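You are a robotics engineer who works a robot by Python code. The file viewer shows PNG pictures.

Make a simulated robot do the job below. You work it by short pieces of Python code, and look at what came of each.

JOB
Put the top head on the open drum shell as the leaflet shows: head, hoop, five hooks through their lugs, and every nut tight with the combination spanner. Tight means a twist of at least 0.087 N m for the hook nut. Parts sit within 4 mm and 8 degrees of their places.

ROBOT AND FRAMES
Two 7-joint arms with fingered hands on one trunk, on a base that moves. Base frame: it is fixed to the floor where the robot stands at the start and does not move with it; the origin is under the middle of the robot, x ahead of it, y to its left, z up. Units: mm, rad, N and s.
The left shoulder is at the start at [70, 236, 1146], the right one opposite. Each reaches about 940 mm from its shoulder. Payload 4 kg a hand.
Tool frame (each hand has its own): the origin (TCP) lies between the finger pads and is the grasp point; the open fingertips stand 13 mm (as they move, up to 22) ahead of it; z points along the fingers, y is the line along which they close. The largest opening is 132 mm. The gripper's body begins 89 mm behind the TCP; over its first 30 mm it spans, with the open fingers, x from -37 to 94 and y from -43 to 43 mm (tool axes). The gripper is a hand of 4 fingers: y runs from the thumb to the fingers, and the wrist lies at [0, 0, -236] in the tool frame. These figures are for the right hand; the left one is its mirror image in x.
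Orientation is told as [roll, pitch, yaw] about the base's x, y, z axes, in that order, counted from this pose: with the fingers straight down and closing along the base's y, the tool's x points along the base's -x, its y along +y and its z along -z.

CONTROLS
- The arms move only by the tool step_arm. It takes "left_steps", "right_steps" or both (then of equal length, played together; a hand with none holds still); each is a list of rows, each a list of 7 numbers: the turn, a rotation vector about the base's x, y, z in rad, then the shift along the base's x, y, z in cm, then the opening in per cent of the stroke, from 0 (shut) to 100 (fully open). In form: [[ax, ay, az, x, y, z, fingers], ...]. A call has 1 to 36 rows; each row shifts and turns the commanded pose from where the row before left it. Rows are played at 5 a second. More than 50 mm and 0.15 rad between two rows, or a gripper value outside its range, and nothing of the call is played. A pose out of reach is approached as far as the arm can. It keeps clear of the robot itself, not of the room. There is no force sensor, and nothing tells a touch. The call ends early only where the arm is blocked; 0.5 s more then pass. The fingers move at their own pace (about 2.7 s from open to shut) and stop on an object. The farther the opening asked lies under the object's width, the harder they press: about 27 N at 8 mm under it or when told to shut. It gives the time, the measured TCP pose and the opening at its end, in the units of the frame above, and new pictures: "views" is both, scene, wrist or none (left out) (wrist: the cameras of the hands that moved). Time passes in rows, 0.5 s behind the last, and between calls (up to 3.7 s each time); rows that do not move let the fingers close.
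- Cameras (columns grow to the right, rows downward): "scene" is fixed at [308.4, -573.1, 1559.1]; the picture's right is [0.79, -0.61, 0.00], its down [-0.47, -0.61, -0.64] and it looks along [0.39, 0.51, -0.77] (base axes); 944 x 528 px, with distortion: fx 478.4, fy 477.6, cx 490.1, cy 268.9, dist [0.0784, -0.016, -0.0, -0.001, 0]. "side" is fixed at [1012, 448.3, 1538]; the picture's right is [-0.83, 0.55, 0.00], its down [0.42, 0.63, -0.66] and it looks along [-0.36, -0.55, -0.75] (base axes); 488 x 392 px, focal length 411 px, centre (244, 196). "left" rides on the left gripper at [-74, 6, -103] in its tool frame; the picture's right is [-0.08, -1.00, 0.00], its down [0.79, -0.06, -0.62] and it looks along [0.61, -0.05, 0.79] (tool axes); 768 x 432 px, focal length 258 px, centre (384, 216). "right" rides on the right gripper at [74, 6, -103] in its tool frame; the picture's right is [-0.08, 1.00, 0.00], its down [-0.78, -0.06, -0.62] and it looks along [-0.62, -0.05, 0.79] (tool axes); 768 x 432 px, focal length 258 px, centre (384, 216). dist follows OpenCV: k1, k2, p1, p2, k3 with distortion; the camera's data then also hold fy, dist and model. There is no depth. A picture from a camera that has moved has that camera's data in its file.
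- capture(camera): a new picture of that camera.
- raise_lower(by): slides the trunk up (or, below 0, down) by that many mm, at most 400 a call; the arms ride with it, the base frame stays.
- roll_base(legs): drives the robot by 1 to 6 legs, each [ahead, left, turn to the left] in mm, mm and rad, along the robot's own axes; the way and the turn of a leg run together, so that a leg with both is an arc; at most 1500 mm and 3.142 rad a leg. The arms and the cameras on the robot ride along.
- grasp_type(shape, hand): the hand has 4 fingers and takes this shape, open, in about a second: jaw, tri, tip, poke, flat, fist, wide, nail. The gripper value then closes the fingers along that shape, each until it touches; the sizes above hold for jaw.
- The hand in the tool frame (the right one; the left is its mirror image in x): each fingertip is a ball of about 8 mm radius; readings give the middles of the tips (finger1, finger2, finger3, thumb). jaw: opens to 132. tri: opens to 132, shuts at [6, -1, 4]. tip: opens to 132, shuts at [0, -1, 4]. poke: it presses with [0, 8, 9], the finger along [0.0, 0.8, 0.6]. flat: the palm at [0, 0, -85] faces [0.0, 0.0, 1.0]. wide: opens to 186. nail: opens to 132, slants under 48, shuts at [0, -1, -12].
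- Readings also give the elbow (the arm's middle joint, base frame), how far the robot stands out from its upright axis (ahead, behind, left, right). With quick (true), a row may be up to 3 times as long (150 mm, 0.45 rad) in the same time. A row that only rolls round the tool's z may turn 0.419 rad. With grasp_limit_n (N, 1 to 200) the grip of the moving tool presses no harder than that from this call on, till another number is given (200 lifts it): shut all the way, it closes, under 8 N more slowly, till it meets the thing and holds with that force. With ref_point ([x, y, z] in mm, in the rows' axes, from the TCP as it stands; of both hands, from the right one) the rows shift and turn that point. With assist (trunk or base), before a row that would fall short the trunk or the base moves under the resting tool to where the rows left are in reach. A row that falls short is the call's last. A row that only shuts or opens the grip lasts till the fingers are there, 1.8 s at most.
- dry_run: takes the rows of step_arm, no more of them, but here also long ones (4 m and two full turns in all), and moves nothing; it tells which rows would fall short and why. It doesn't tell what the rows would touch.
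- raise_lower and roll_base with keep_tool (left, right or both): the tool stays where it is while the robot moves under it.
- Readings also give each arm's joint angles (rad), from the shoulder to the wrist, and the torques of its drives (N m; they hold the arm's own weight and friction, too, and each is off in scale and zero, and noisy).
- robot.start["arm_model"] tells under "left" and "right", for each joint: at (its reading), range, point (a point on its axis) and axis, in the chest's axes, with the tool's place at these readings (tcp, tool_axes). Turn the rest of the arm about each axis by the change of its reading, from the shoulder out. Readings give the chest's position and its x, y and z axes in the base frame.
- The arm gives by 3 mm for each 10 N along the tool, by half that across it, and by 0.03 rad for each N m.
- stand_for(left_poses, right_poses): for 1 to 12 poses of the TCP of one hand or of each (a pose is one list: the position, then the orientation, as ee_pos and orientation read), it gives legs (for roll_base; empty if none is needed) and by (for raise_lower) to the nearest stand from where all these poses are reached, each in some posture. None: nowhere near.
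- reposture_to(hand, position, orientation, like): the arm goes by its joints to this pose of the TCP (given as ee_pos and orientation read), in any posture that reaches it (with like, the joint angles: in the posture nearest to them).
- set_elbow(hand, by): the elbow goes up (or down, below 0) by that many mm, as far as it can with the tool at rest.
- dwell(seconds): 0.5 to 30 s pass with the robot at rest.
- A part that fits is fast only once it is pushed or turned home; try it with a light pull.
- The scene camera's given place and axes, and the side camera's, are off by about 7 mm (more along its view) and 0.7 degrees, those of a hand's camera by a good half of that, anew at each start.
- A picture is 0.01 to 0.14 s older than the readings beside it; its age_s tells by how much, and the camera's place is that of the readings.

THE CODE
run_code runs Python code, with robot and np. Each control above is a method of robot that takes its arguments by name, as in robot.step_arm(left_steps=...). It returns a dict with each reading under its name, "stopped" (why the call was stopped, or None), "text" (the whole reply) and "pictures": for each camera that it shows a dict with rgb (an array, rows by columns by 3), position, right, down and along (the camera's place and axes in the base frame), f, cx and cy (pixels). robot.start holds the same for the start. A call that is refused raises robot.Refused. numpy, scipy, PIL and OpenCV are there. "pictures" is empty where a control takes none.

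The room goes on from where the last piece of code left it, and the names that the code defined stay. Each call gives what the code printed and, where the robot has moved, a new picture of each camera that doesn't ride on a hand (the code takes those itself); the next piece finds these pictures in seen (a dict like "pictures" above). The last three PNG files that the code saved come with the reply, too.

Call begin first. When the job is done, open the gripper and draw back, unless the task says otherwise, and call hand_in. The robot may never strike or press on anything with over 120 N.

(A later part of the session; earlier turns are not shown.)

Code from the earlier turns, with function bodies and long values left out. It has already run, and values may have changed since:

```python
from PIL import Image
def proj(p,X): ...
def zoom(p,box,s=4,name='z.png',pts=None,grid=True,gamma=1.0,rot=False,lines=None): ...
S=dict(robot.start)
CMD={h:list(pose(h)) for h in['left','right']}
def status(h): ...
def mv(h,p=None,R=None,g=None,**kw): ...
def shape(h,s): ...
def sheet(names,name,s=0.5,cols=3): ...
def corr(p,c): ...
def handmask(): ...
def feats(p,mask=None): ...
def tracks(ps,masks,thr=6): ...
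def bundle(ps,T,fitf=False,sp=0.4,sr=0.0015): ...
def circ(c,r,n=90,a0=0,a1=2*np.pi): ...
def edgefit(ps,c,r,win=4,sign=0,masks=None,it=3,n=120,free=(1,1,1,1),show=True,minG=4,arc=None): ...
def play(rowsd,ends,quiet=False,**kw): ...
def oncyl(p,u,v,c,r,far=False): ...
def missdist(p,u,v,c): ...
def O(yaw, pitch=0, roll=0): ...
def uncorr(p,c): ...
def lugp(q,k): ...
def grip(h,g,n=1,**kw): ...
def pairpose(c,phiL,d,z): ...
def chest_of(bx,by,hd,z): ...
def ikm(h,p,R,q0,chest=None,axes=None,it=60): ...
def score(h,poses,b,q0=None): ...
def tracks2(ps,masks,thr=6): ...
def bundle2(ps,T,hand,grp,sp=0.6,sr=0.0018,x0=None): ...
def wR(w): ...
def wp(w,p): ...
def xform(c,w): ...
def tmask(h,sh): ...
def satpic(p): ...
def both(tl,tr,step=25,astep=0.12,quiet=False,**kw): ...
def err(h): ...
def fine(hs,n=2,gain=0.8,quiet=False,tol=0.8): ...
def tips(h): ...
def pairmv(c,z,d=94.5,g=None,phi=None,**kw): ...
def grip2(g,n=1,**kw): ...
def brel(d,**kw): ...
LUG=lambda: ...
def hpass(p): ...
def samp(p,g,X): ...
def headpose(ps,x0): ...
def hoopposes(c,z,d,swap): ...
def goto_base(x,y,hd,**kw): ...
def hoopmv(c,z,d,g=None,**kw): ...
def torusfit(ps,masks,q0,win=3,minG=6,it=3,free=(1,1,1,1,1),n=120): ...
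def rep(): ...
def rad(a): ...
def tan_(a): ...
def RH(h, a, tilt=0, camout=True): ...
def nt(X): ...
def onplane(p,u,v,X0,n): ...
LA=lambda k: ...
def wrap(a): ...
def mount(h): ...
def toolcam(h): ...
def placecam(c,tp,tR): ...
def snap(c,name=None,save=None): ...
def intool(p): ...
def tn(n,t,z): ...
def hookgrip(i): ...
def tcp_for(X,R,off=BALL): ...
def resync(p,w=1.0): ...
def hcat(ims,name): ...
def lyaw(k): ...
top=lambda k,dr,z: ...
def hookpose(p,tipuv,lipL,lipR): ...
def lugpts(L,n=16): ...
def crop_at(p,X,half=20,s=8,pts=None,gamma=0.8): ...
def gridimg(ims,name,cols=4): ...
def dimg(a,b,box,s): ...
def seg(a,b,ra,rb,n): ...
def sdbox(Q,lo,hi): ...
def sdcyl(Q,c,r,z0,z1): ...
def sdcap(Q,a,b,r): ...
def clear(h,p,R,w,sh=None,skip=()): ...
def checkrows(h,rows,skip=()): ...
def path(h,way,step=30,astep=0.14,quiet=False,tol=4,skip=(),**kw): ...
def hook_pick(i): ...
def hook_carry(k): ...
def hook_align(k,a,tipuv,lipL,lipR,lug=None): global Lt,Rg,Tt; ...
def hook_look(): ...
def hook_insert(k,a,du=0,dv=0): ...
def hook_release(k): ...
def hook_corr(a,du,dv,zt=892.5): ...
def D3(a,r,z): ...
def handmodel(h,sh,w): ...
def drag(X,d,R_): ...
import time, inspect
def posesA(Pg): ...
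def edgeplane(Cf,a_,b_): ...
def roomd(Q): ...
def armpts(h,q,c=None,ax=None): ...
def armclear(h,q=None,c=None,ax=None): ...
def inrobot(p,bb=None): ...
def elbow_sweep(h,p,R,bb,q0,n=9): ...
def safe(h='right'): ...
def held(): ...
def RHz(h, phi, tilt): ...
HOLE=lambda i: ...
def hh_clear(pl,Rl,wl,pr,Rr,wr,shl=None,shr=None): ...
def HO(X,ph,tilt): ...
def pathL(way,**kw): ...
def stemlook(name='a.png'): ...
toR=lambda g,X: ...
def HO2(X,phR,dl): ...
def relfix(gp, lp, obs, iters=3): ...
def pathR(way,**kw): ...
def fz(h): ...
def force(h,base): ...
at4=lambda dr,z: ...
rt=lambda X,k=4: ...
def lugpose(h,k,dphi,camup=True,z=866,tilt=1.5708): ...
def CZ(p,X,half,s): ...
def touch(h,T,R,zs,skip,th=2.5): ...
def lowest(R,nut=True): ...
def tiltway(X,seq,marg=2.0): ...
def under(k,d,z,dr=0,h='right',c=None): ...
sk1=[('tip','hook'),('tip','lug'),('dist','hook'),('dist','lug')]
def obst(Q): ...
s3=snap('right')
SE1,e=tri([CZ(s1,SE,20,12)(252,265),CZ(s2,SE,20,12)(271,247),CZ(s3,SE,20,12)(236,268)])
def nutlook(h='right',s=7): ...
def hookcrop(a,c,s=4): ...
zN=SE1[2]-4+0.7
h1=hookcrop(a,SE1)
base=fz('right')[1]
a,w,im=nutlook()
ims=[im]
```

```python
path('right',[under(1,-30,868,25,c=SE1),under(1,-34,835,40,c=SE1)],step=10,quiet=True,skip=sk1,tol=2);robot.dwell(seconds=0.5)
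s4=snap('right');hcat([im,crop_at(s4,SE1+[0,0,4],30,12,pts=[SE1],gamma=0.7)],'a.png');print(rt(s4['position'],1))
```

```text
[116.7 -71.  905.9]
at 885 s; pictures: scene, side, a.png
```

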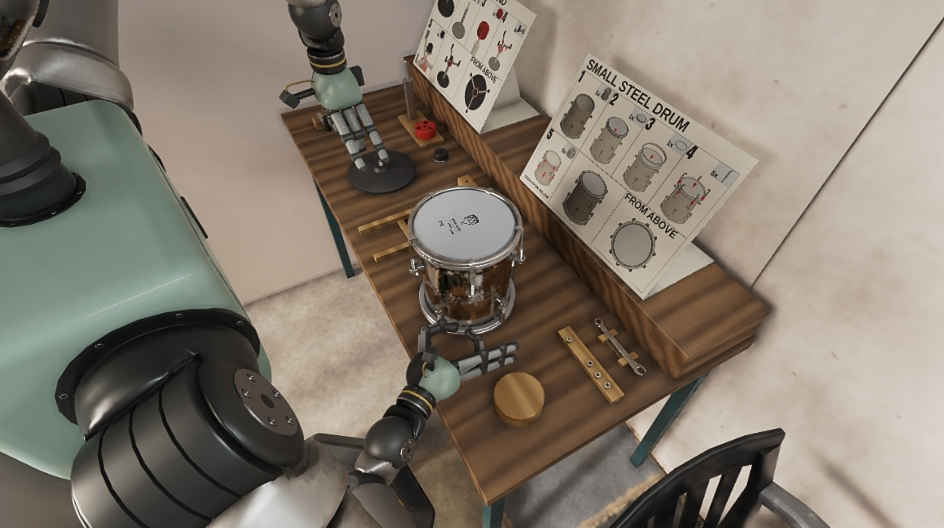

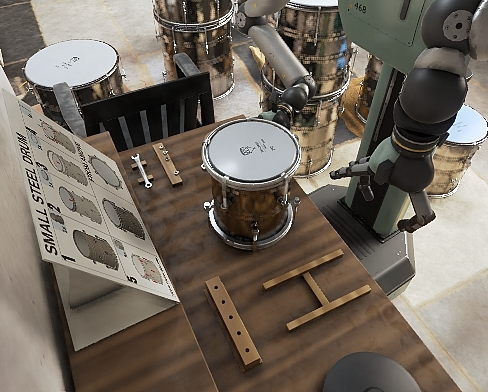

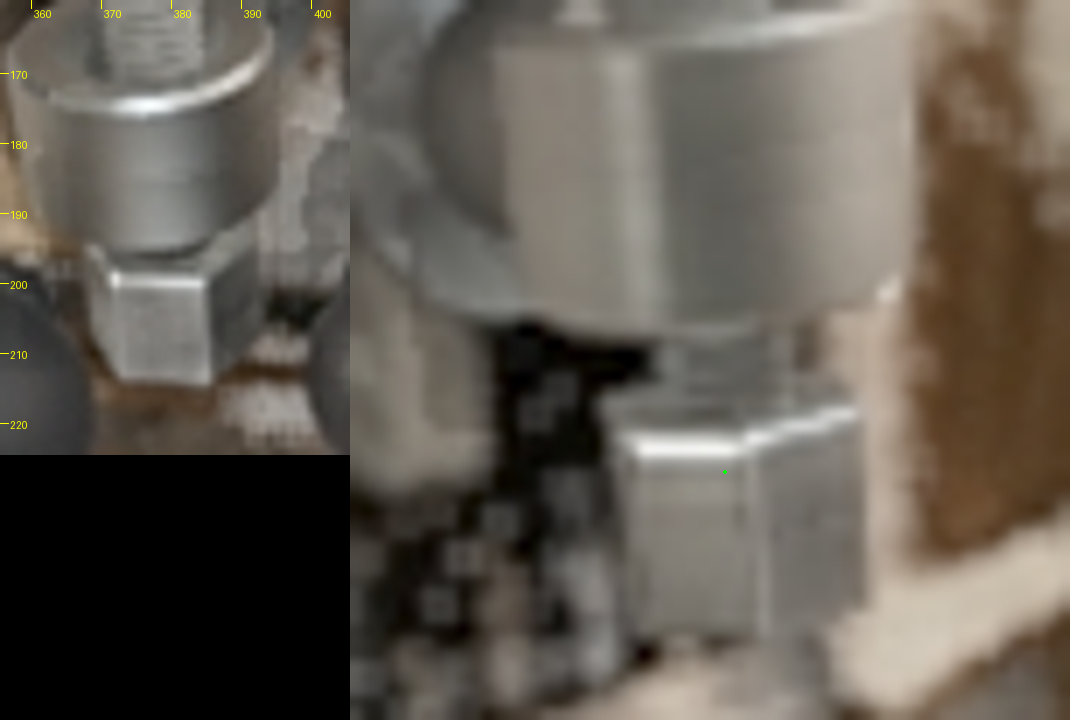

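```python
NC=np.array([1.0,-1.8,-5.2])
def stroke(k,c,z,d0=-39,d1=12,h='right',go=11,n=6):
    ds=np.linspace(d0,d1,n+1);P=lambda d,g:(*under(k,d,z,0,h,c),g)
    way=[P(d0,0)]+[P(d,0) for d in ds[1:]]+[P(d1,0),P(d1,go)]+[P(d,go) for d in ds[-2::-1]]+[P(d0,go)]
    return path(h,way,step=50,astep=0.1499,quiet=True,skip=sk1+[('spare','low')],tol=0,grasp_limit_n=5)
def gapview(k,c,h='right',d=-34):
    z0=CMD[h][0][2]+NC[0]
    path(h,[under(k,d,z0-2,15,h,c),under(k,d,835,40,h,c)],step=10,quiet=True,skip=sk1,tol=0);a=snap(h)
    return a,crop_at(a,c+[0,0,4],25,10,gamma=0.7)
print([clear('right',*under(1,d,869,0,c=SE1),w,skip=sk1) for d in(-39,12) for w in(4,14.5)])
t0=time.time();ts=S['time_s']
path('right',[(*under(1,-39,866,20,c=SE1),11),(*under(1,-39,869,0,c=SE1),11)],step=8,quiet=True,skip=sk1,tol=0)
ims=[nutlook()[2]]
for i in range(6):
    stroke(1,SE1,869);ims.append(nutlook()[2])
s5,im=gapview(1,SE1);gridimg(ims,'a.png',4);hcat([crop_at(s4,SE1+[0,0,4],25,10,gamma=0.7),im],'b.png');print(time.time()-t0,S['time_s']-ts)
```

```text
[(4.8, 'thumbdist', 'shell'), (3.2, 'thumbdist', 'shell'), (3.4, 'sparedist', 'low1'), (12.8, 'fintip', 'shell')]
54.983927488327026 34.299999999999955
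at 919 s; pictures: scene, side, a.png, b.png
```

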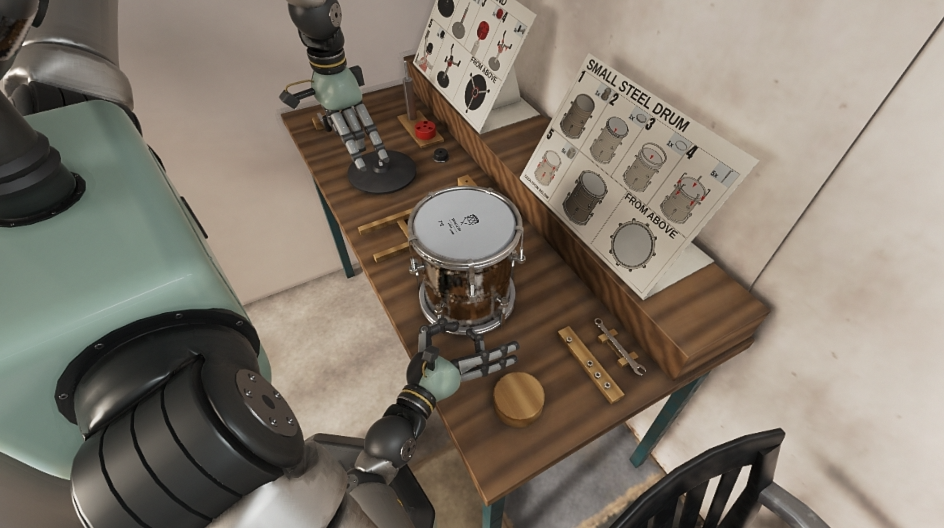

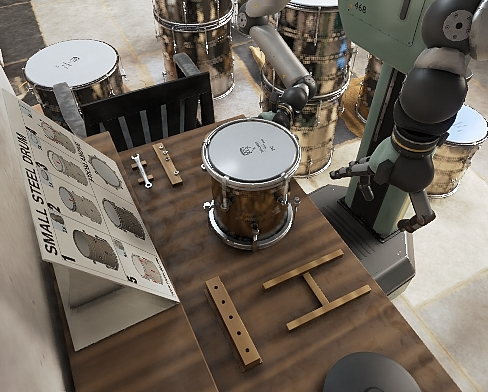

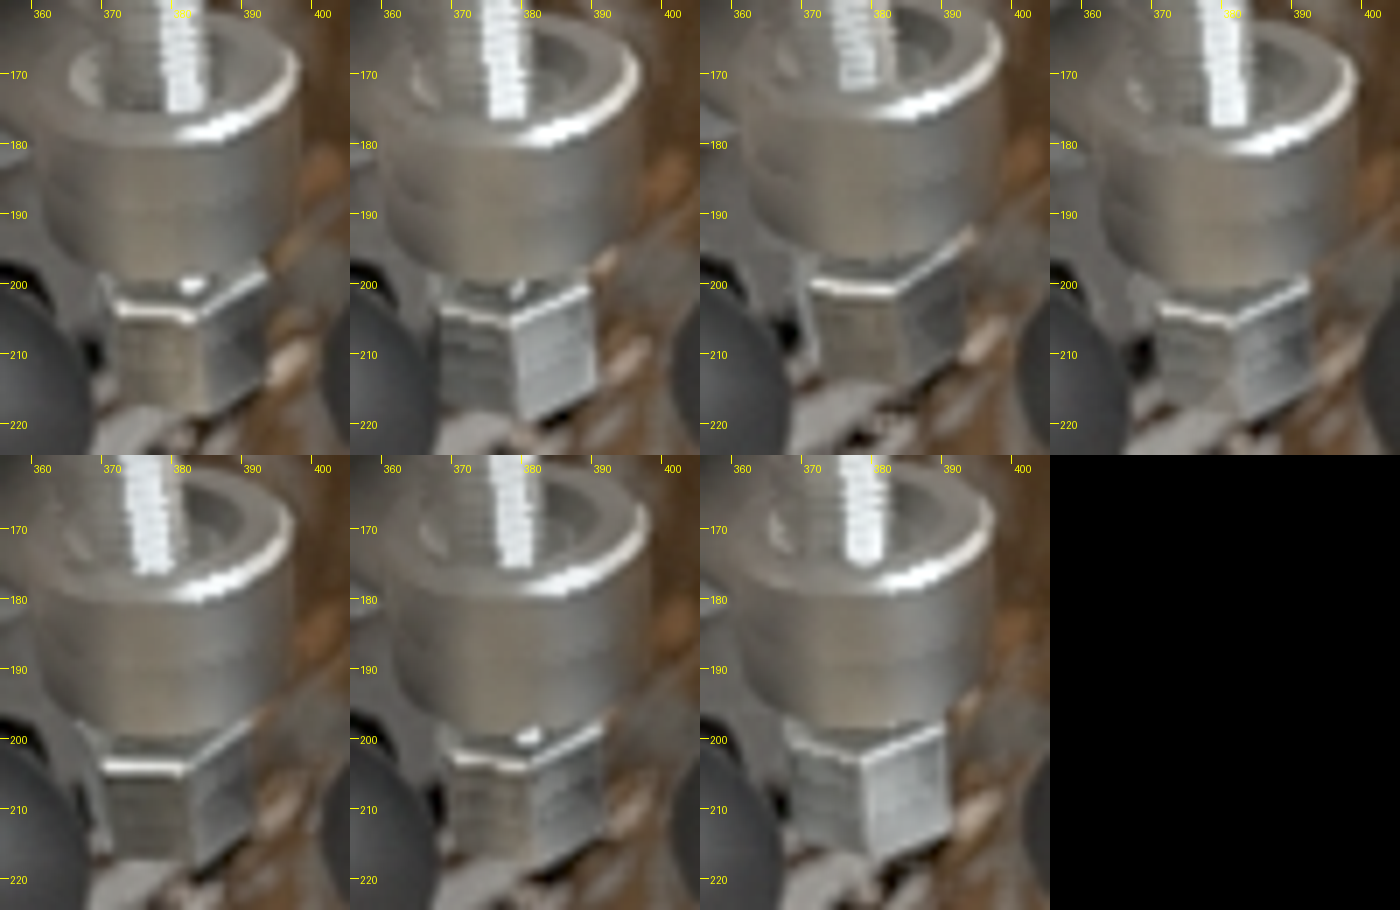

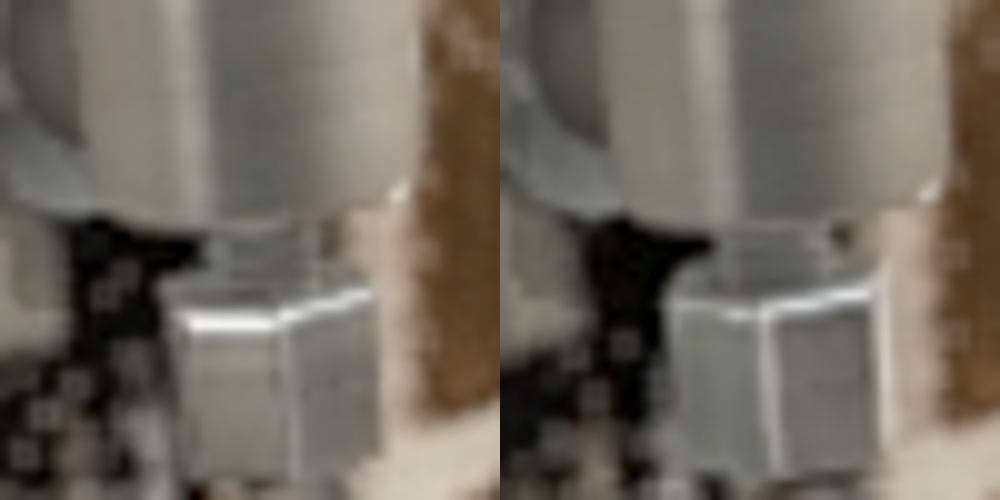

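```python
way=[(np.array([570,-230,865.]),RHz('right',np.radians(45),1.4),100),(np.array([580,-270,870.]),RHz('right',np.radians(75),0.8),100),(np.array([585,-290,870.]),RHz('right',np.radians(105),0.4),100),(np.array([585,-290,875.]),O(-0.5),100),(np.array([570,-250,875.]),O(0.9),100)]
pathR(way,step=25,astep=0.14,quiet=True);shape('right','tip')
def tiltpose(h,k,c,z,dr=0,dt=0,tilt=0.85,d=0):
    a_=LA(k)+np.radians(d);R=RH(h,a_,tilt);X=np.r_[c[:2],z]+dr*rad(a_)+dt*tan_(a_);return X-R@np.array([0,0,4.4]),R
mv('right',*tiltpose('right',1,SE1,872,45),g=15,step=20,quiet=True);grip('right',15,2)
mv('right',*tiltpose('right',1,SE1,871,0),step=8,skip=sk1);robot.dwell(seconds=0.5)
u1=snap('right');print(S['right_fingertips'],S['right_grip_width'])
zoom(u1,(334,150,434,240),10,'a.png',gamma=0.7,pts=[SE1,np.r_[SE1[:2],879]])
```

```text
hand-hand (281.7, 'sparetip', 'thumbtip')
REFUSED clearance (1.3, 'sparetip', 'lug1', 24)
Traceback (most recent call last):
  File "code214", line 2, in <module>
    pathR(way,step=25,astep=0.14,quiet=True);shape('right','tip')
    ~~~~~^^^^^^^^^^^^^^^^^^^^^^^^^^^^^^^^^^^
  File "code162", line 9, in pathR
    return path('right',way,**kw)
  File "code63", line 67, in path
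    if c[0]<tol:print('REFUSED clearance',c);raise Stop()
                                             ^^^^^^^^^^^^
Stop
at 919 s; pictures: none, as the robot has not moved
```

```python
way=[(np.array([570,-240,865.]),RHz('right',np.radians(45),1.4),100),(np.array([580,-290,870.]),RHz('right',np.radians(75),0.8),100),(np.array([585,-320,870.]),RHz('right',np.radians(105),0.4),100),(np.array([585,-320,875.]),O(-0.5),100),(np.array([570,-300,875.]),O(0.9),100)]
pathR(way,step=25,astep=0.14,quiet=True);shape('right','tip')
def tiltpose(h,k,c,z,dr=0,dt=0,tilt=0.85,d=0):
    a_=LA(k)+np.radians(d);R=RH(h,a_,tilt);X=np.r_[c[:2],z]+dr*rad(a_)+dt*tan_(a_);return X-R@np.array([0,0,4.4]),R
mv('right',*tiltpose('right',1,SE1,872,45),g=15,step=20,quiet=True);grip('right',15,2)
mv('right',*tiltpose('right',1,SE1,871,0),step=8,skip=sk1);robot.dwell(seconds=0.5)
u1=snap('right');print(S['right_fingertips'],S['right_grip_width'])
zoom(u1,(334,150,434,240),10,'a.png',gamma=0.7,pts=[SE1,np.r_[SE1[:2],879]])
```

```text
hand-hand (280.1, 'sparetip', 'thumbtip')
clr (8.2, 'thumbtip', 'shell', 5)
right p=[ 602.8 -160.   873.7] o=[ 0.002 -0.85   1.059] w=20.6 err=[-0.3 -2.9 -0.2] aerr=[ 0.001  0.001 -0.001] q=[ 1.54  1.   -2.    2.33 -0.33 -0.37 -0.11]
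[[22.7, 101.4, -10.4], [0.1, 17.2, 4.5], [-23.0, 100.1, -9.8], [-0.1, -20.0, 3.4]] 20.6
at 932 s; pictures: scene, side, a.png
```

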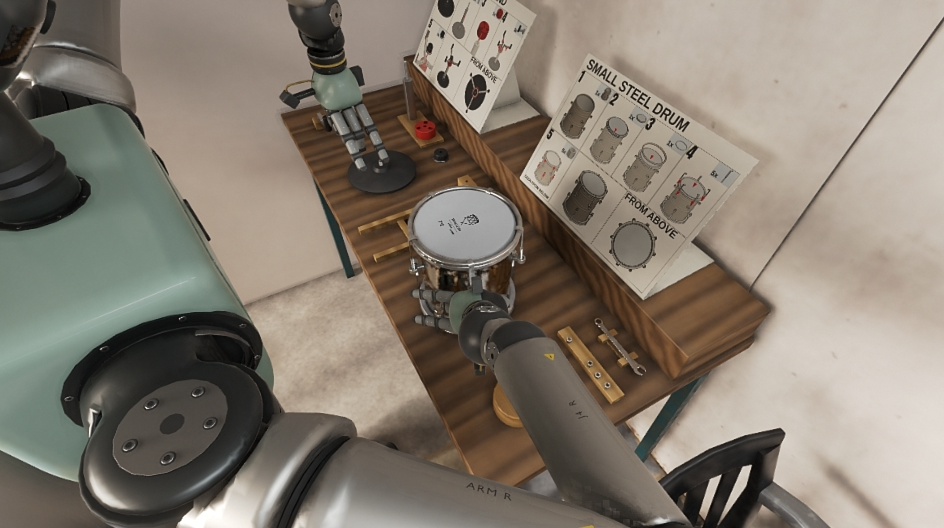

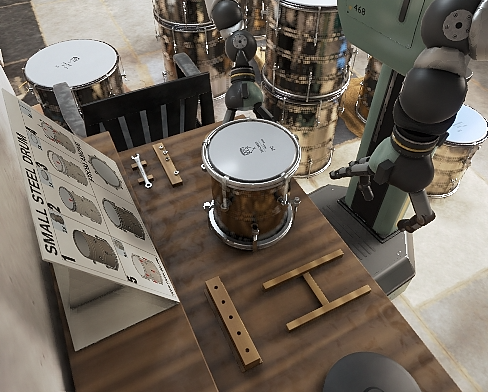

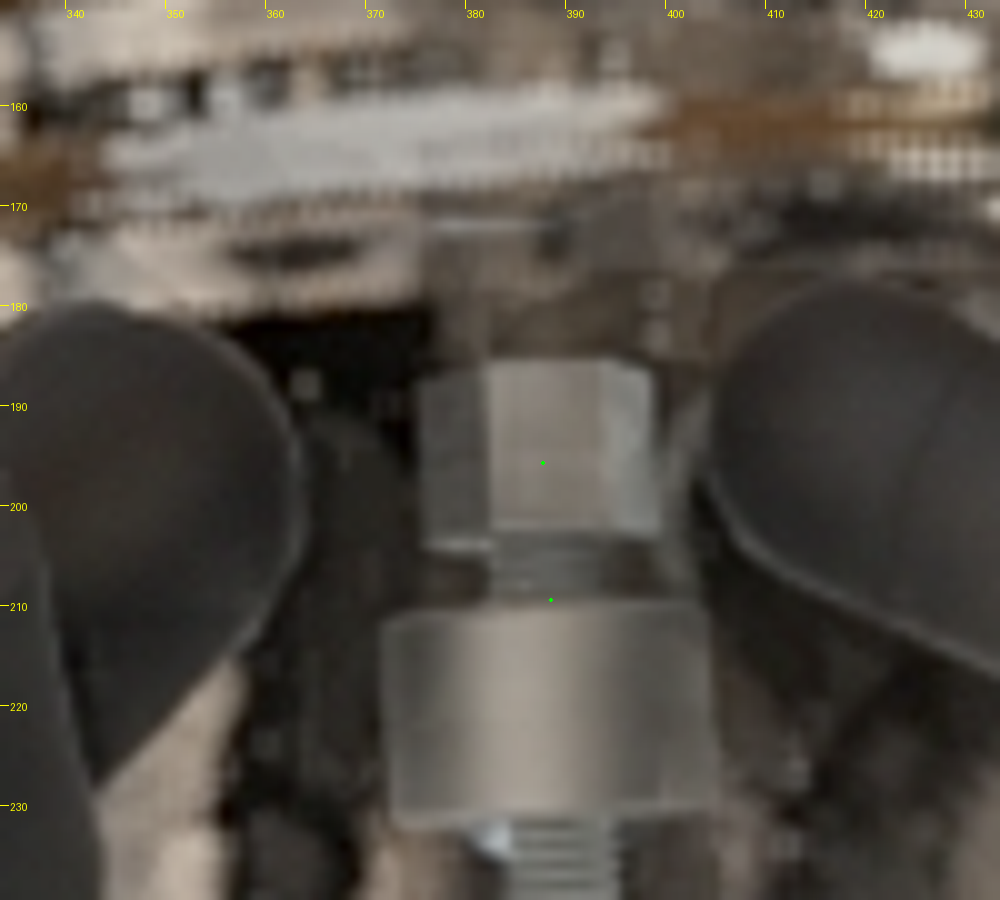

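```python
import time, inspect
a=snap('right',save='r.png');print(status('right'));print(a['tips'])
zoom(a,(340,150,430,240),9,'z.png',gamma=0.7)
s=snap('scene',save='s.png')
```

```text
right p=[ 602.8 -160.   873.7] o=[ 0.002 -0.85   1.059] w=20.6 err=[-0.3 -2.9 -0.2] aerr=[ 0.001  0.001 -0.001] q=[ 1.54  1.   -2.    2.33 -0.33 -0.37 -0.11]
[[ 22.7 101.4 -10.4]
 [  0.1  17.2   4.5]
 [-23.  100.1  -9.8]
 [ -0.1 -20.    3.4]]
at 932 s; pictures: r.png, z.png, s.png
```

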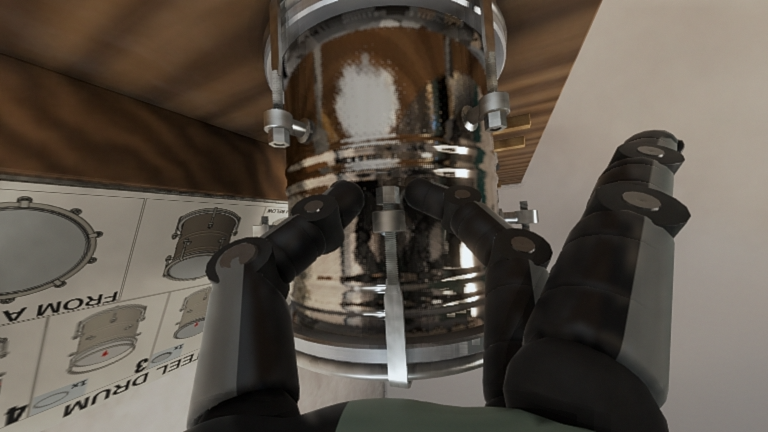

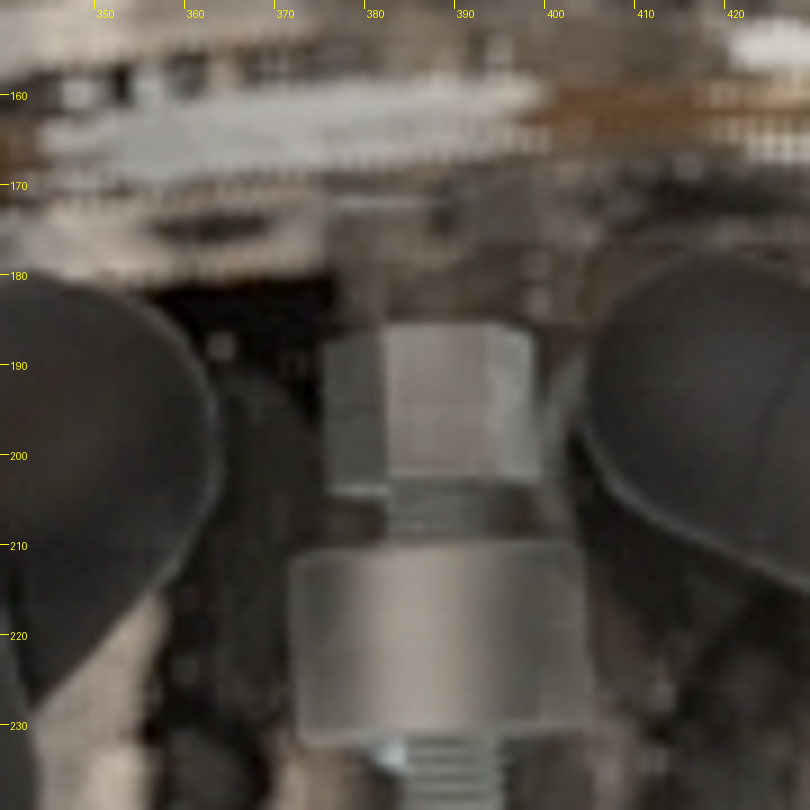

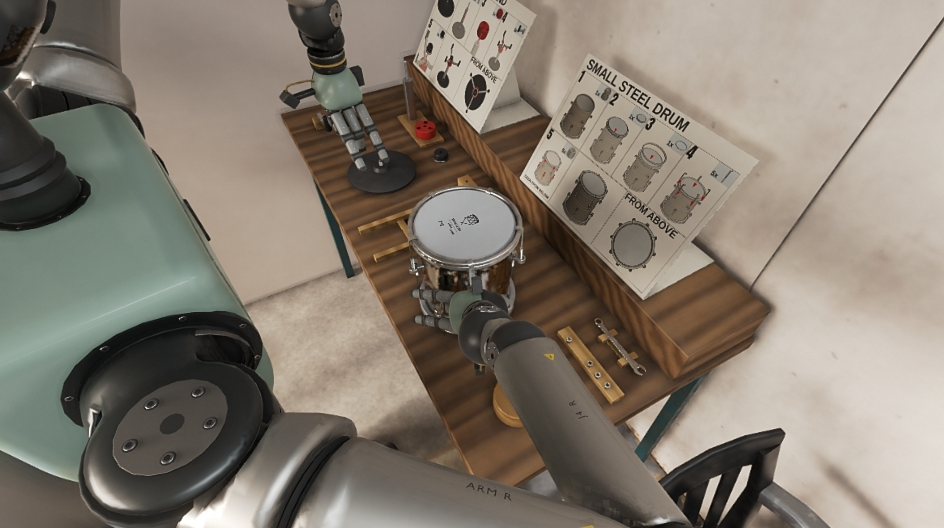

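```python
resync(a)
Rr=tiltpose('right',1,SE1,871)[1]
A_=Rr[:,1].copy();A_[2]=0;A_/=np.linalg.norm(A_);B_=np.cross([0,0,1],A_)
Hm=a['tp']+a['tR']@np.array([0,0,4.4]);print(Hm,(SE1-Hm)@A_,(SE1-Hm)@B_,A_,B_)
N1=SE1.copy();N1[2]=871;N1=N1+A_*(1.4-(SE1-Hm)@A_)
def orb(N,R,side,th,r,yF=17.2,yT=-20.):
    A_=R[:,1].copy();A_[2]=0;A_/=np.linalg.norm(A_);B_=np.cross([0,0,1],A_);th=np.radians(th)
    if side=='F':H=N+r*(np.cos(th)*A_+np.sin(th)*B_)-yF*A_
    else:H=N-r*(np.cos(th)*A_+np.sin(th)*B_)-yT*A_
    return H-R@np.array([0,0,4.4]),R
ims=[]
base=fz('right')[1]
for th,r in [(-35,14),(-35,11.2),(-25,11.2),(-15,11.2),(-5,11.2),(5,11.2),(15,11.2),(25,11.2)]:
    path('right',[orb(N1,Rr,'F',th,r)],step=5,quiet=True,skip=sk1,tol=0);b=snap('right');print(th,r,force('right',base),np.round(b['tp']-CMD['right'][0],1))
    ims.append(crop_at(b,N1+[0,0,4],28,6,gamma=0.7))
gridimg(ims,4).save('z.png') if True else None
```

```text
[ 605.095 -156.421  872.109] 1.4255454124809321 -1.6897272439253463 [-0.873  0.488  0.   ] [-0.488 -0.873  0.   ]
-35 14 [-4.1 -6.   2.4] [-0.5  0.2 -0.9]
-35 11.2 [-4.2 -3.2  1.6] [-1.2  0.4 -0.1]
-25 11.2 [-2.2 -3.9  2.6] [0.7 1.2 0.8]
-15 11.2 [-1.3 -1.7  2.3] [0.4 2.2 0.2]
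-5 11.2 [-1.5 -1.5  1.9] [-1.   0.8 -0. ]
5 11.2 [0.3 0.2 0.2] [-0.6  2.3 -0.1]
15 11.2 [-2.7 -2.9  2.9] [-0.1 -0.   0.2]
25 11.2 [-0.6 -0.8  0.7] [-0.2  1.5  0.7]
Traceback (most recent call last):
  File "code218", line 16, in <module>
    gridimg(ims,4).save('z.png') if True else None
    ~~~~~~~^^^^^^^
  File "code58", line 8, in gridimg
    o.save(name)
    ~~~~~~^^^^^^
ValueError: unknown file extension:
at 937 s; pictures: scene, side
```

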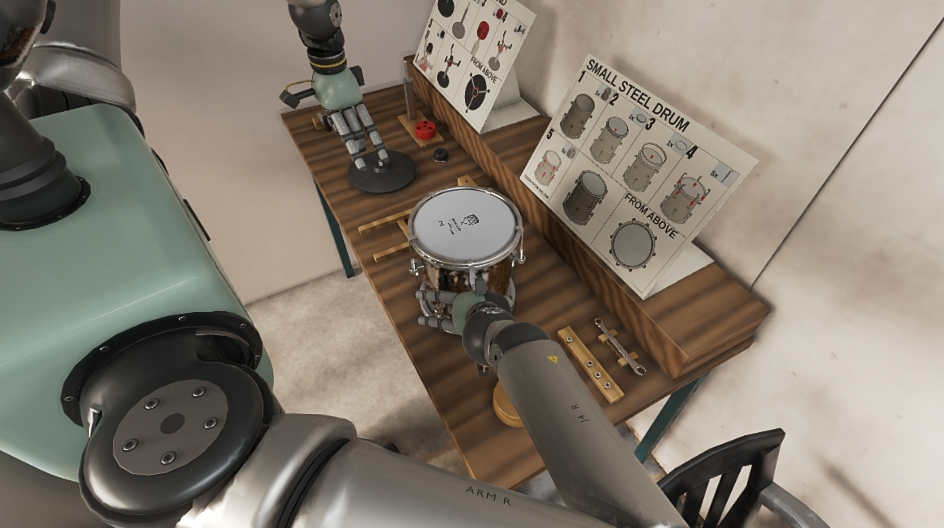

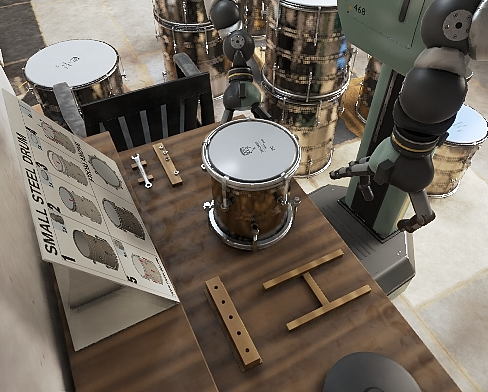

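```python
def tile(ims,n=4,name='z.png'):
    w=max(i.size[0] for i in ims);h=max(i.size[1] for i in ims);r=(len(ims)+n-1)//n
    o=Image.new('RGB',(w*n,h*r))
    for j,i in enumerate(ims):o.paste(i,((j%n)*w,(j//n)*h))
    o.save(name)
tile(ims)
```

```text
at 937 s; pictures: z.png
```

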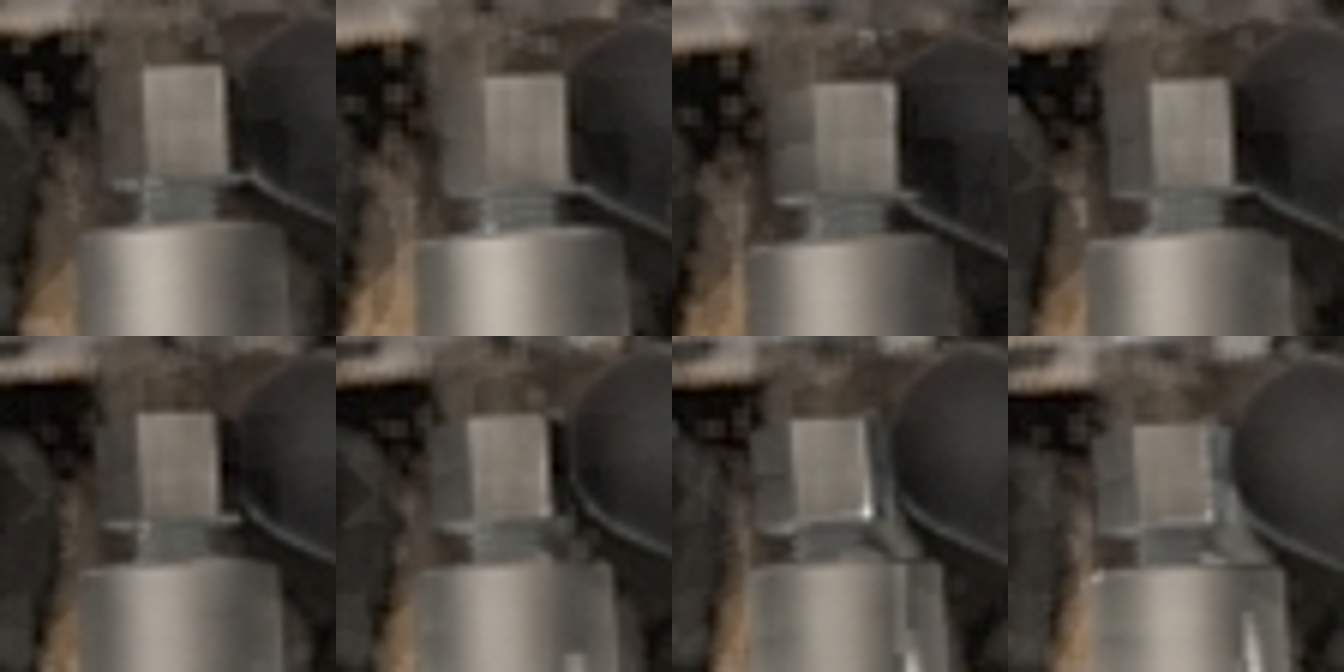

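```python
ims=[]
N1=N1-0.7*A_
for sd,th,r in [('T',-35,15),('T',-35,12),('T',-25,12),('T',-15,12),('T',-5,12),('T',5,12),('T',15,12),('T',25,12),('F',-35,10),('F',-20,10),('F',-5,10),('F',10,10)]:
    path('right',[orb(N1,Rr,sd,th,r)],step=10,quiet=True,skip=sk1,tol=0);b=snap('right');print(sd,th,r,force('right',base),np.round(b['tp']-CMD['right'][0],1),np.round(b['tips'][[1,3]],1).tolist())
    ims.append(crop_at(b,N1+[0,0,4],28,6,gamma=0.7))
tile(ims)
```

```text
T -35 15 [-1.1 -2.8  2.2] [0.4 2.1 0.4] [[-0.7, 18.0, 4.8], [-0.1, -20.0, 3.4]]
T -35 12 [ 1.2 -1.7  0.6] [ 0.5  0.8 -1. ] [[-0.7, 18.0, 4.8], [0.0, -20.7, 4.0]]
T -25 12 [ 0.4 -4.8  2.3] [ 0.2  0.8 -0.2] [[0.1, 17.8, 6.2], [-0.1, -19.4, 4.1]]
T -15 12 [-0.  -5.6  2.2] [-0.3  0.7  0.5] [[0.1, 17.8, 6.2], [-0.1, -19.4, 4.1]]
T -5 12 [-0.8 -4.3  1. ] [1.4 0.  0.7] [[0.1, 17.8, 6.2], [-0.2, -19.6, 4.2]]
T 5 12 [ 2.1 -0.  -1.6] [ 0.5  2.2 -1.1] [[0.1, 17.8, 6.2], [0.4, -19.3, 3.0]]
T 15 12 [-0.1 -3.8  1.5] [ 0.4  1.4 -0.1] [[0.1, 17.8, 6.2], [0.4, -19.3, 3.0]]
T 25 12 [ 0.5 -4.   0.9] [0.6 2.2 0.1] [[0.1, 17.8, 6.2], [0.4, -19.3, 3.0]]
F -35 10 [-2.8 -2.8  0.5] [-0.6  1.5  0.3] [[0.3, 19.4, 5.5], [-0.1, -19.8, 3.2]]
F -20 10 [-1.1 -2.1  1. ] [ 0.9  0.9 -0. ] [[0.6, 18.1, 5.3], [-0.1, -19.8, 3.2]]
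F -5 10 [-0.9 -0.5  1.4] [ 0.8  2.6 -0. ] [[0.6, 18.1, 5.3], [-0.1, -19.8, 3.2]]
F 10 10 [-1.9 -2.9  2.6] [1.4 2.1 0.4] [[0.0, 17.9, 6.2], [-0.1, -19.8, 3.2]]
at 945 s; pictures: scene, side, z.png
```

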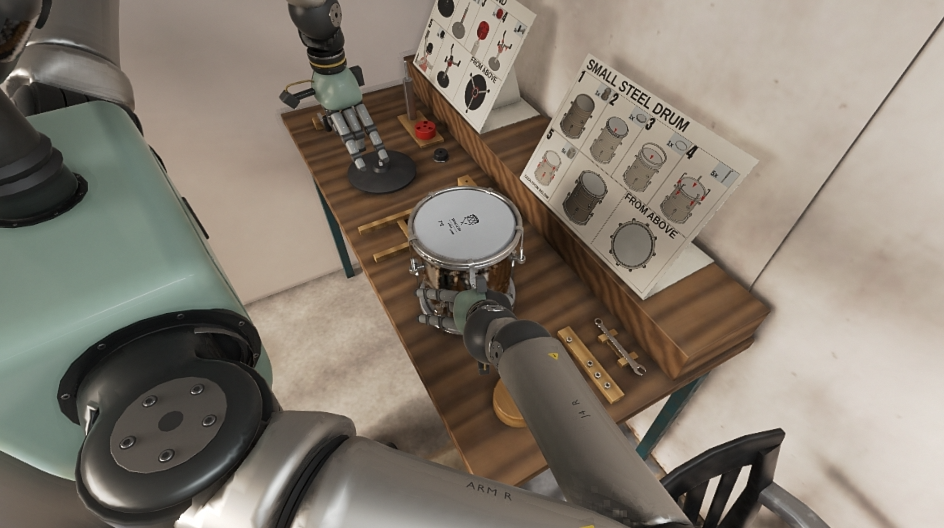

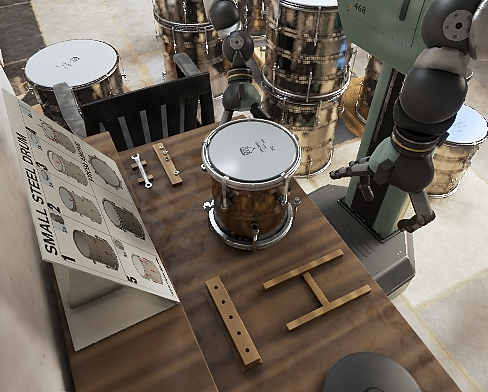

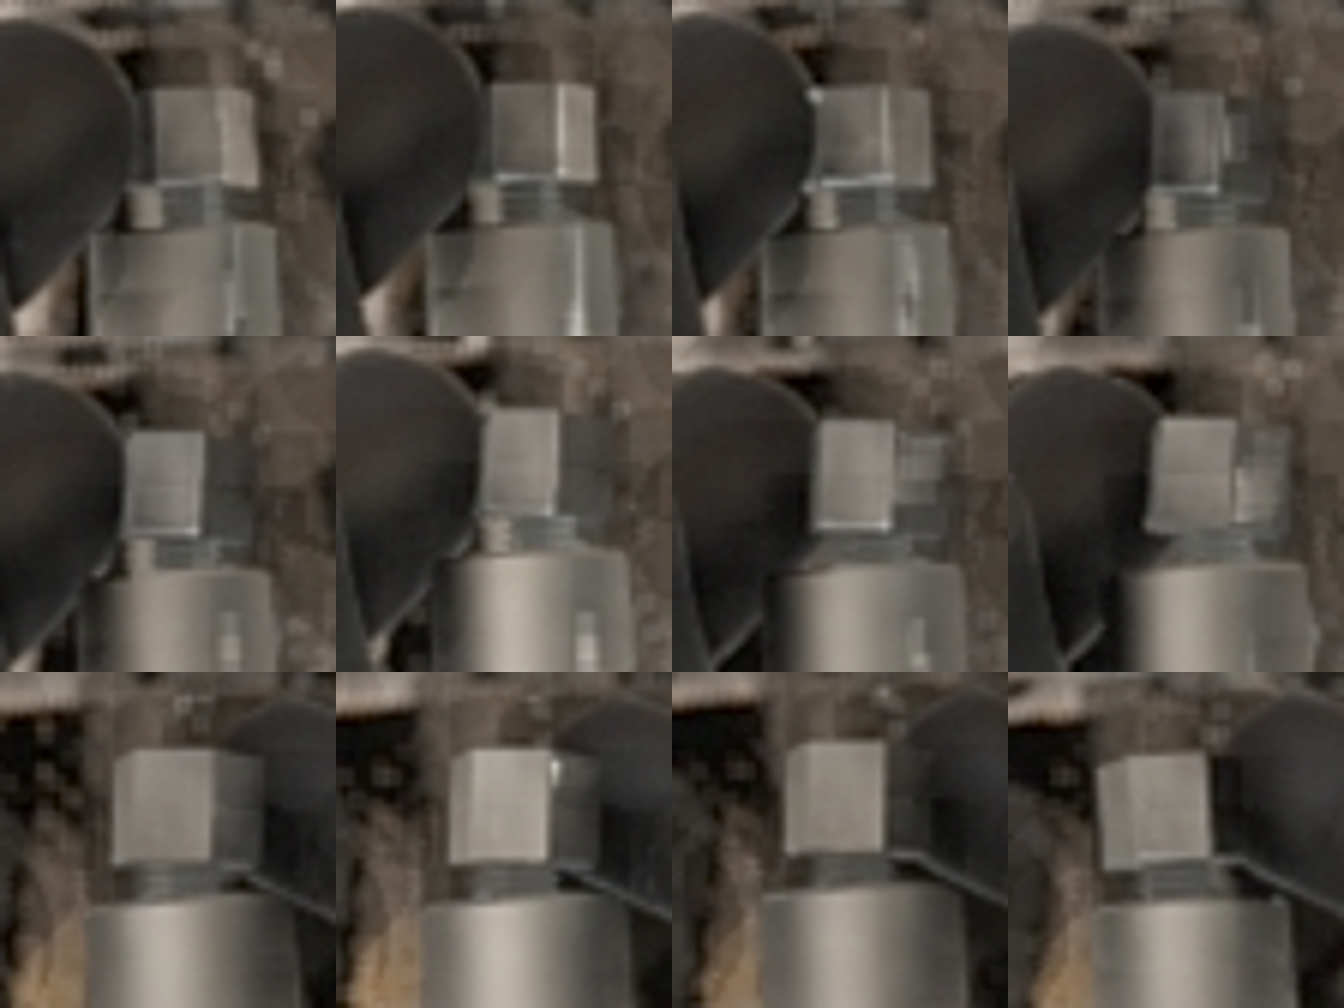

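```python
ims=[]
for sd,th,r in [('F',20,8.5),('F',30,8.5),('F',40,8.5),('T',-40,14),('T',-40,10.5),('T',-30,10.5),('T',-20,10.5),('T',-10,10.5),('T',0,10.5),('T',10,10.5),('T',20,10.5),('T',30,10.5)]:
    path('right',[orb(N1,Rr,sd,th,r)],step=10,quiet=True,skip=sk1,tol=-2);b=snap('right');print(sd,th,r,force('right',base),np.round(b['tp']-CMD['right'][0],1),np.round(b['tips'][[1,3]],1).tolist())
    ims.append(crop_at(b,N1+[0,0,4],28,6,gamma=0.7))
tile(ims)
```

```text
F 20 8.5 [-2.9 -1.5  2.3] [0.1 3.  0.8] [[-0.1, 18.8, 5.0], [-0.1, -19.8, 3.2]]
F 30 8.5 [-2.7 -0.   2.8] [ 1.3  3.6 -0.5] [[0.0, 19.0, 6.1], [-0.1, -19.8, 3.2]]
F 40 8.5 [-3.9 -0.4  3.6] [-0.2  3.4 -1. ] [[0.0, 19.0, 6.1], [-0.1, -19.8, 3.2]]
T -40 14 [ 0.1 -2.7  2.8] [ 0.9  1.1 -1.4] [[-0.1, 16.6, 5.6], [-0.1, -19.8, 3.2]]
T -40 10.5 [ 1.3 -2.8  1. ] [ 1.8  0.  -1. ] [[0.2, 17.9, 4.7], [0.1, -20.2, 4.6]]
T -30 10.5 [ 0.9 -3.1  0.4] [-0.4  0.3 -0.6] [[0.2, 17.9, 4.7], [0.1, -20.2, 4.6]]
T -20 10.5 [ 0.8 -4.7  1.9] [ 0.1 -0.1 -1.9] [[0.2, 17.9, 4.7], [-0.4, -20.2, 3.8]]
T -10 10.5 [-0.4 -5.2  3.1] [-0.3  1.9 -1.6] [[0.2, 17.9, 4.7], [0.0, -19.3, 4.2]]
T 0 10.5 [-1.1 -6.3  2.6] [ 0.   1.6 -1.9] [[0.2, 17.9, 4.7], [0.0, -19.3, 4.2]]
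T 10 10.5 [-1.4 -6.7  2.2] [ 0.8  0.8 -1.9] [[0.2, 17.9, 4.7], [0.7, -19.1, 2.4]]
T 20 10.5 [-0.9 -4.5  1.2] [ 0.4  2.6 -1.4] [[0.2, 17.9, 4.7], [0.7, -19.1, 2.4]]
T 30 10.5 [ 0.6 -4.2  0.9] [ 0.3  1.3 -1. ] [[0.2, 17.9, 4.7], [-0.3, -20.3, 4.0]]
at 953 s; pictures: scene, side, z.png
```

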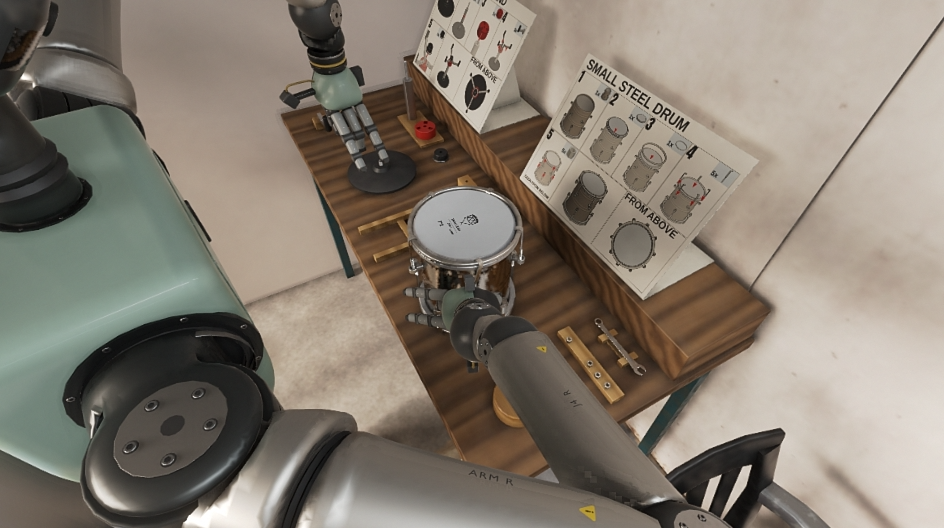

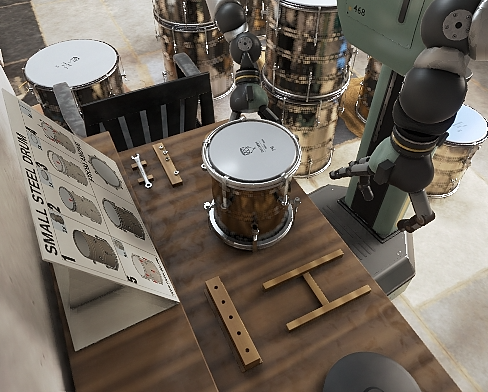

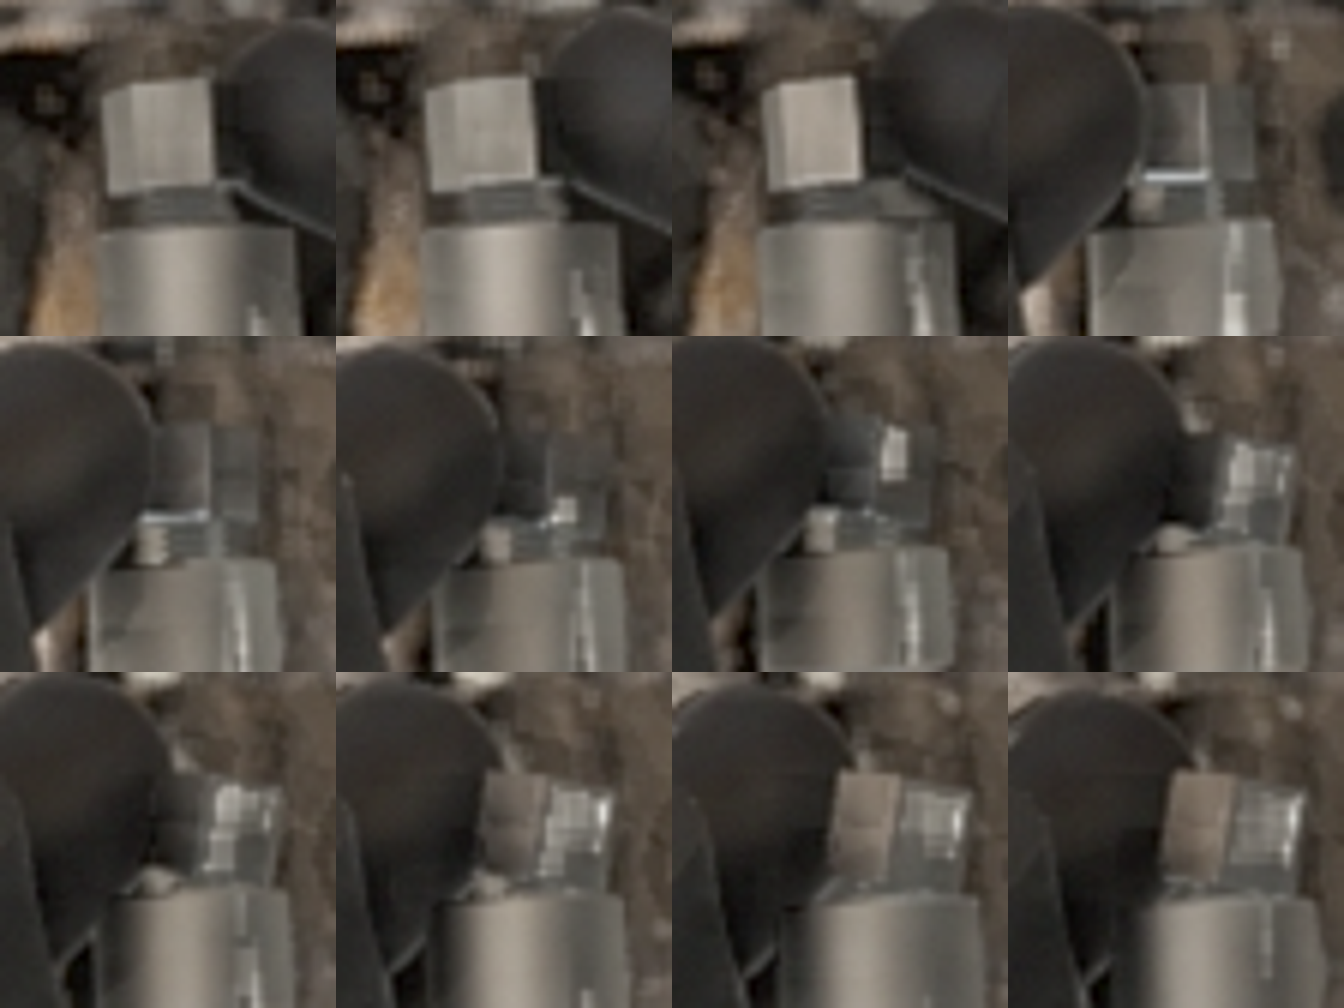

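```python
p0=N1-Rr@np.array([0,0,4.4])
path('right',[(p0,Rr)],step=5,quiet=True,skip=sk1,tol=-2);b=snap('right',save='r.png');print(status('right'))
zoom(b,(300,150,480,420),4,'z.png',gamma=0.7)
```

```text
right p=[ 603.7 -155.3  872.6] o=[ 0.003 -0.849  1.066] w=20.0 err=[ 0.   2.2 -1.3] aerr=[0.    0.002 0.007] q=[ 1.56  0.98 -2.03  2.33 -0.32 -0.37 -0.1 ]
at 954 s; pictures: scene, side, r.png, z.png
```

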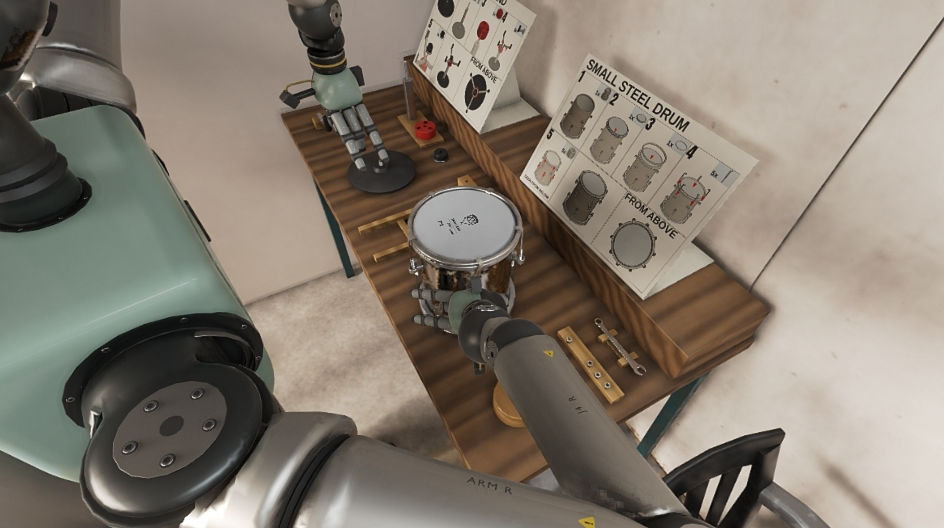

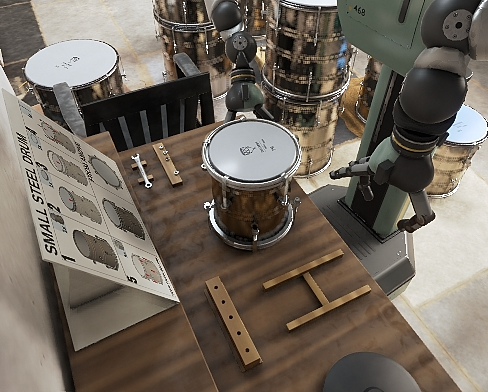

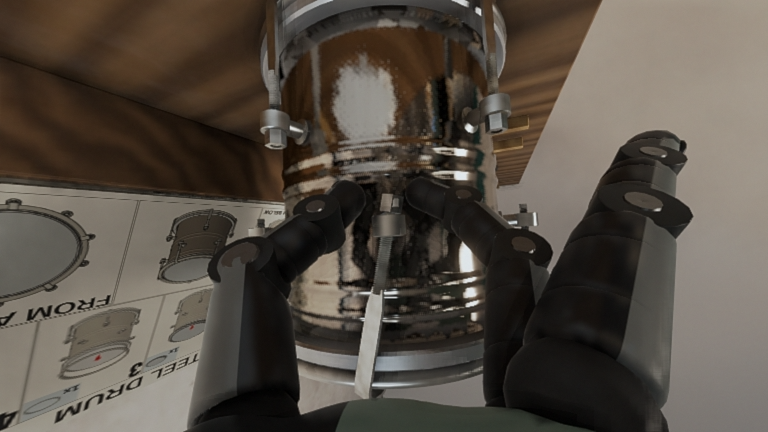

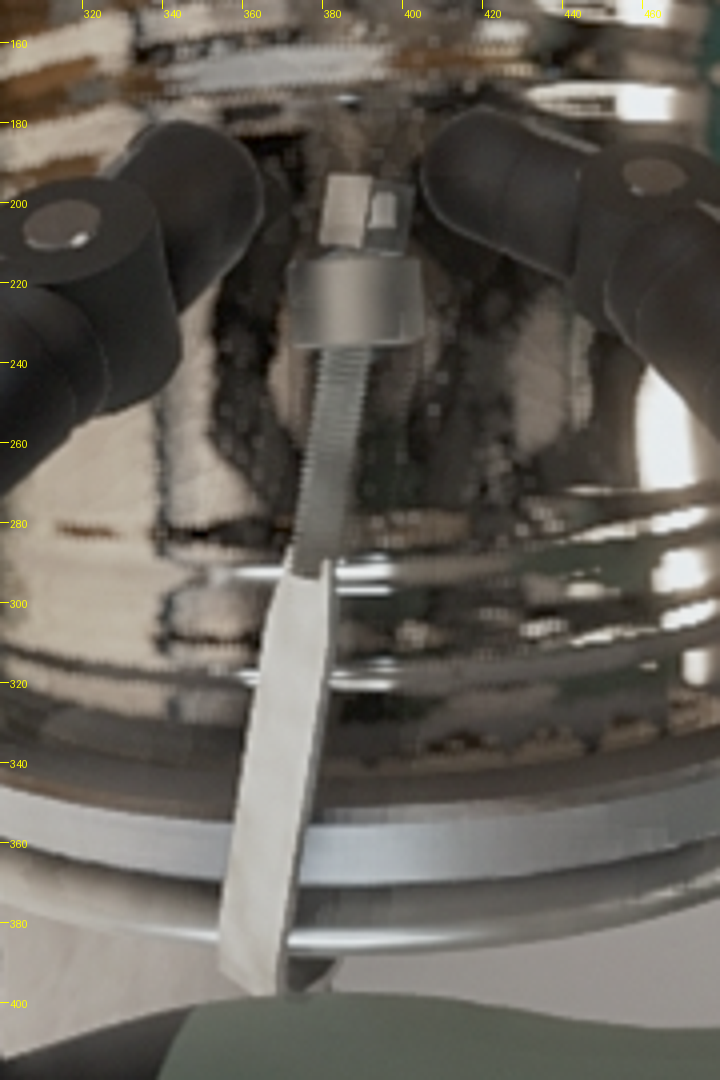

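```python
path('right',[tiltpose('right',1,SE1,875,30),tiltpose('right',1,SE1,930,40)],step=20,quiet=True,skip=sk1,tol=0);b=snap('right',save='r.png');print(status('right'))
s=snap('scene');sd=snap('side')
X=np.r_[SE1[:2],950]
hcat([crop_at(b,X,60,4,gamma=0.7),crop_at(s,X,30,8),crop_at(sd,X,30,8)],'z.png')
print(sk1)
```

```text
right p=[ 583.5 -190.4  931.3] o=[ 0.003 -0.849  1.066] w=20.1 err=[-0.   1.6 -1.6] aerr=[0.    0.002 0.007] q=[ 1.7   1.17 -1.96  2.47 -0.49 -0.27  0.  ]
[('tip', 'hook'), ('tip', 'lug'), ('dist', 'hook'), ('dist', 'lug')]
at 955 s; pictures: scene, side, r.png, z.png
```

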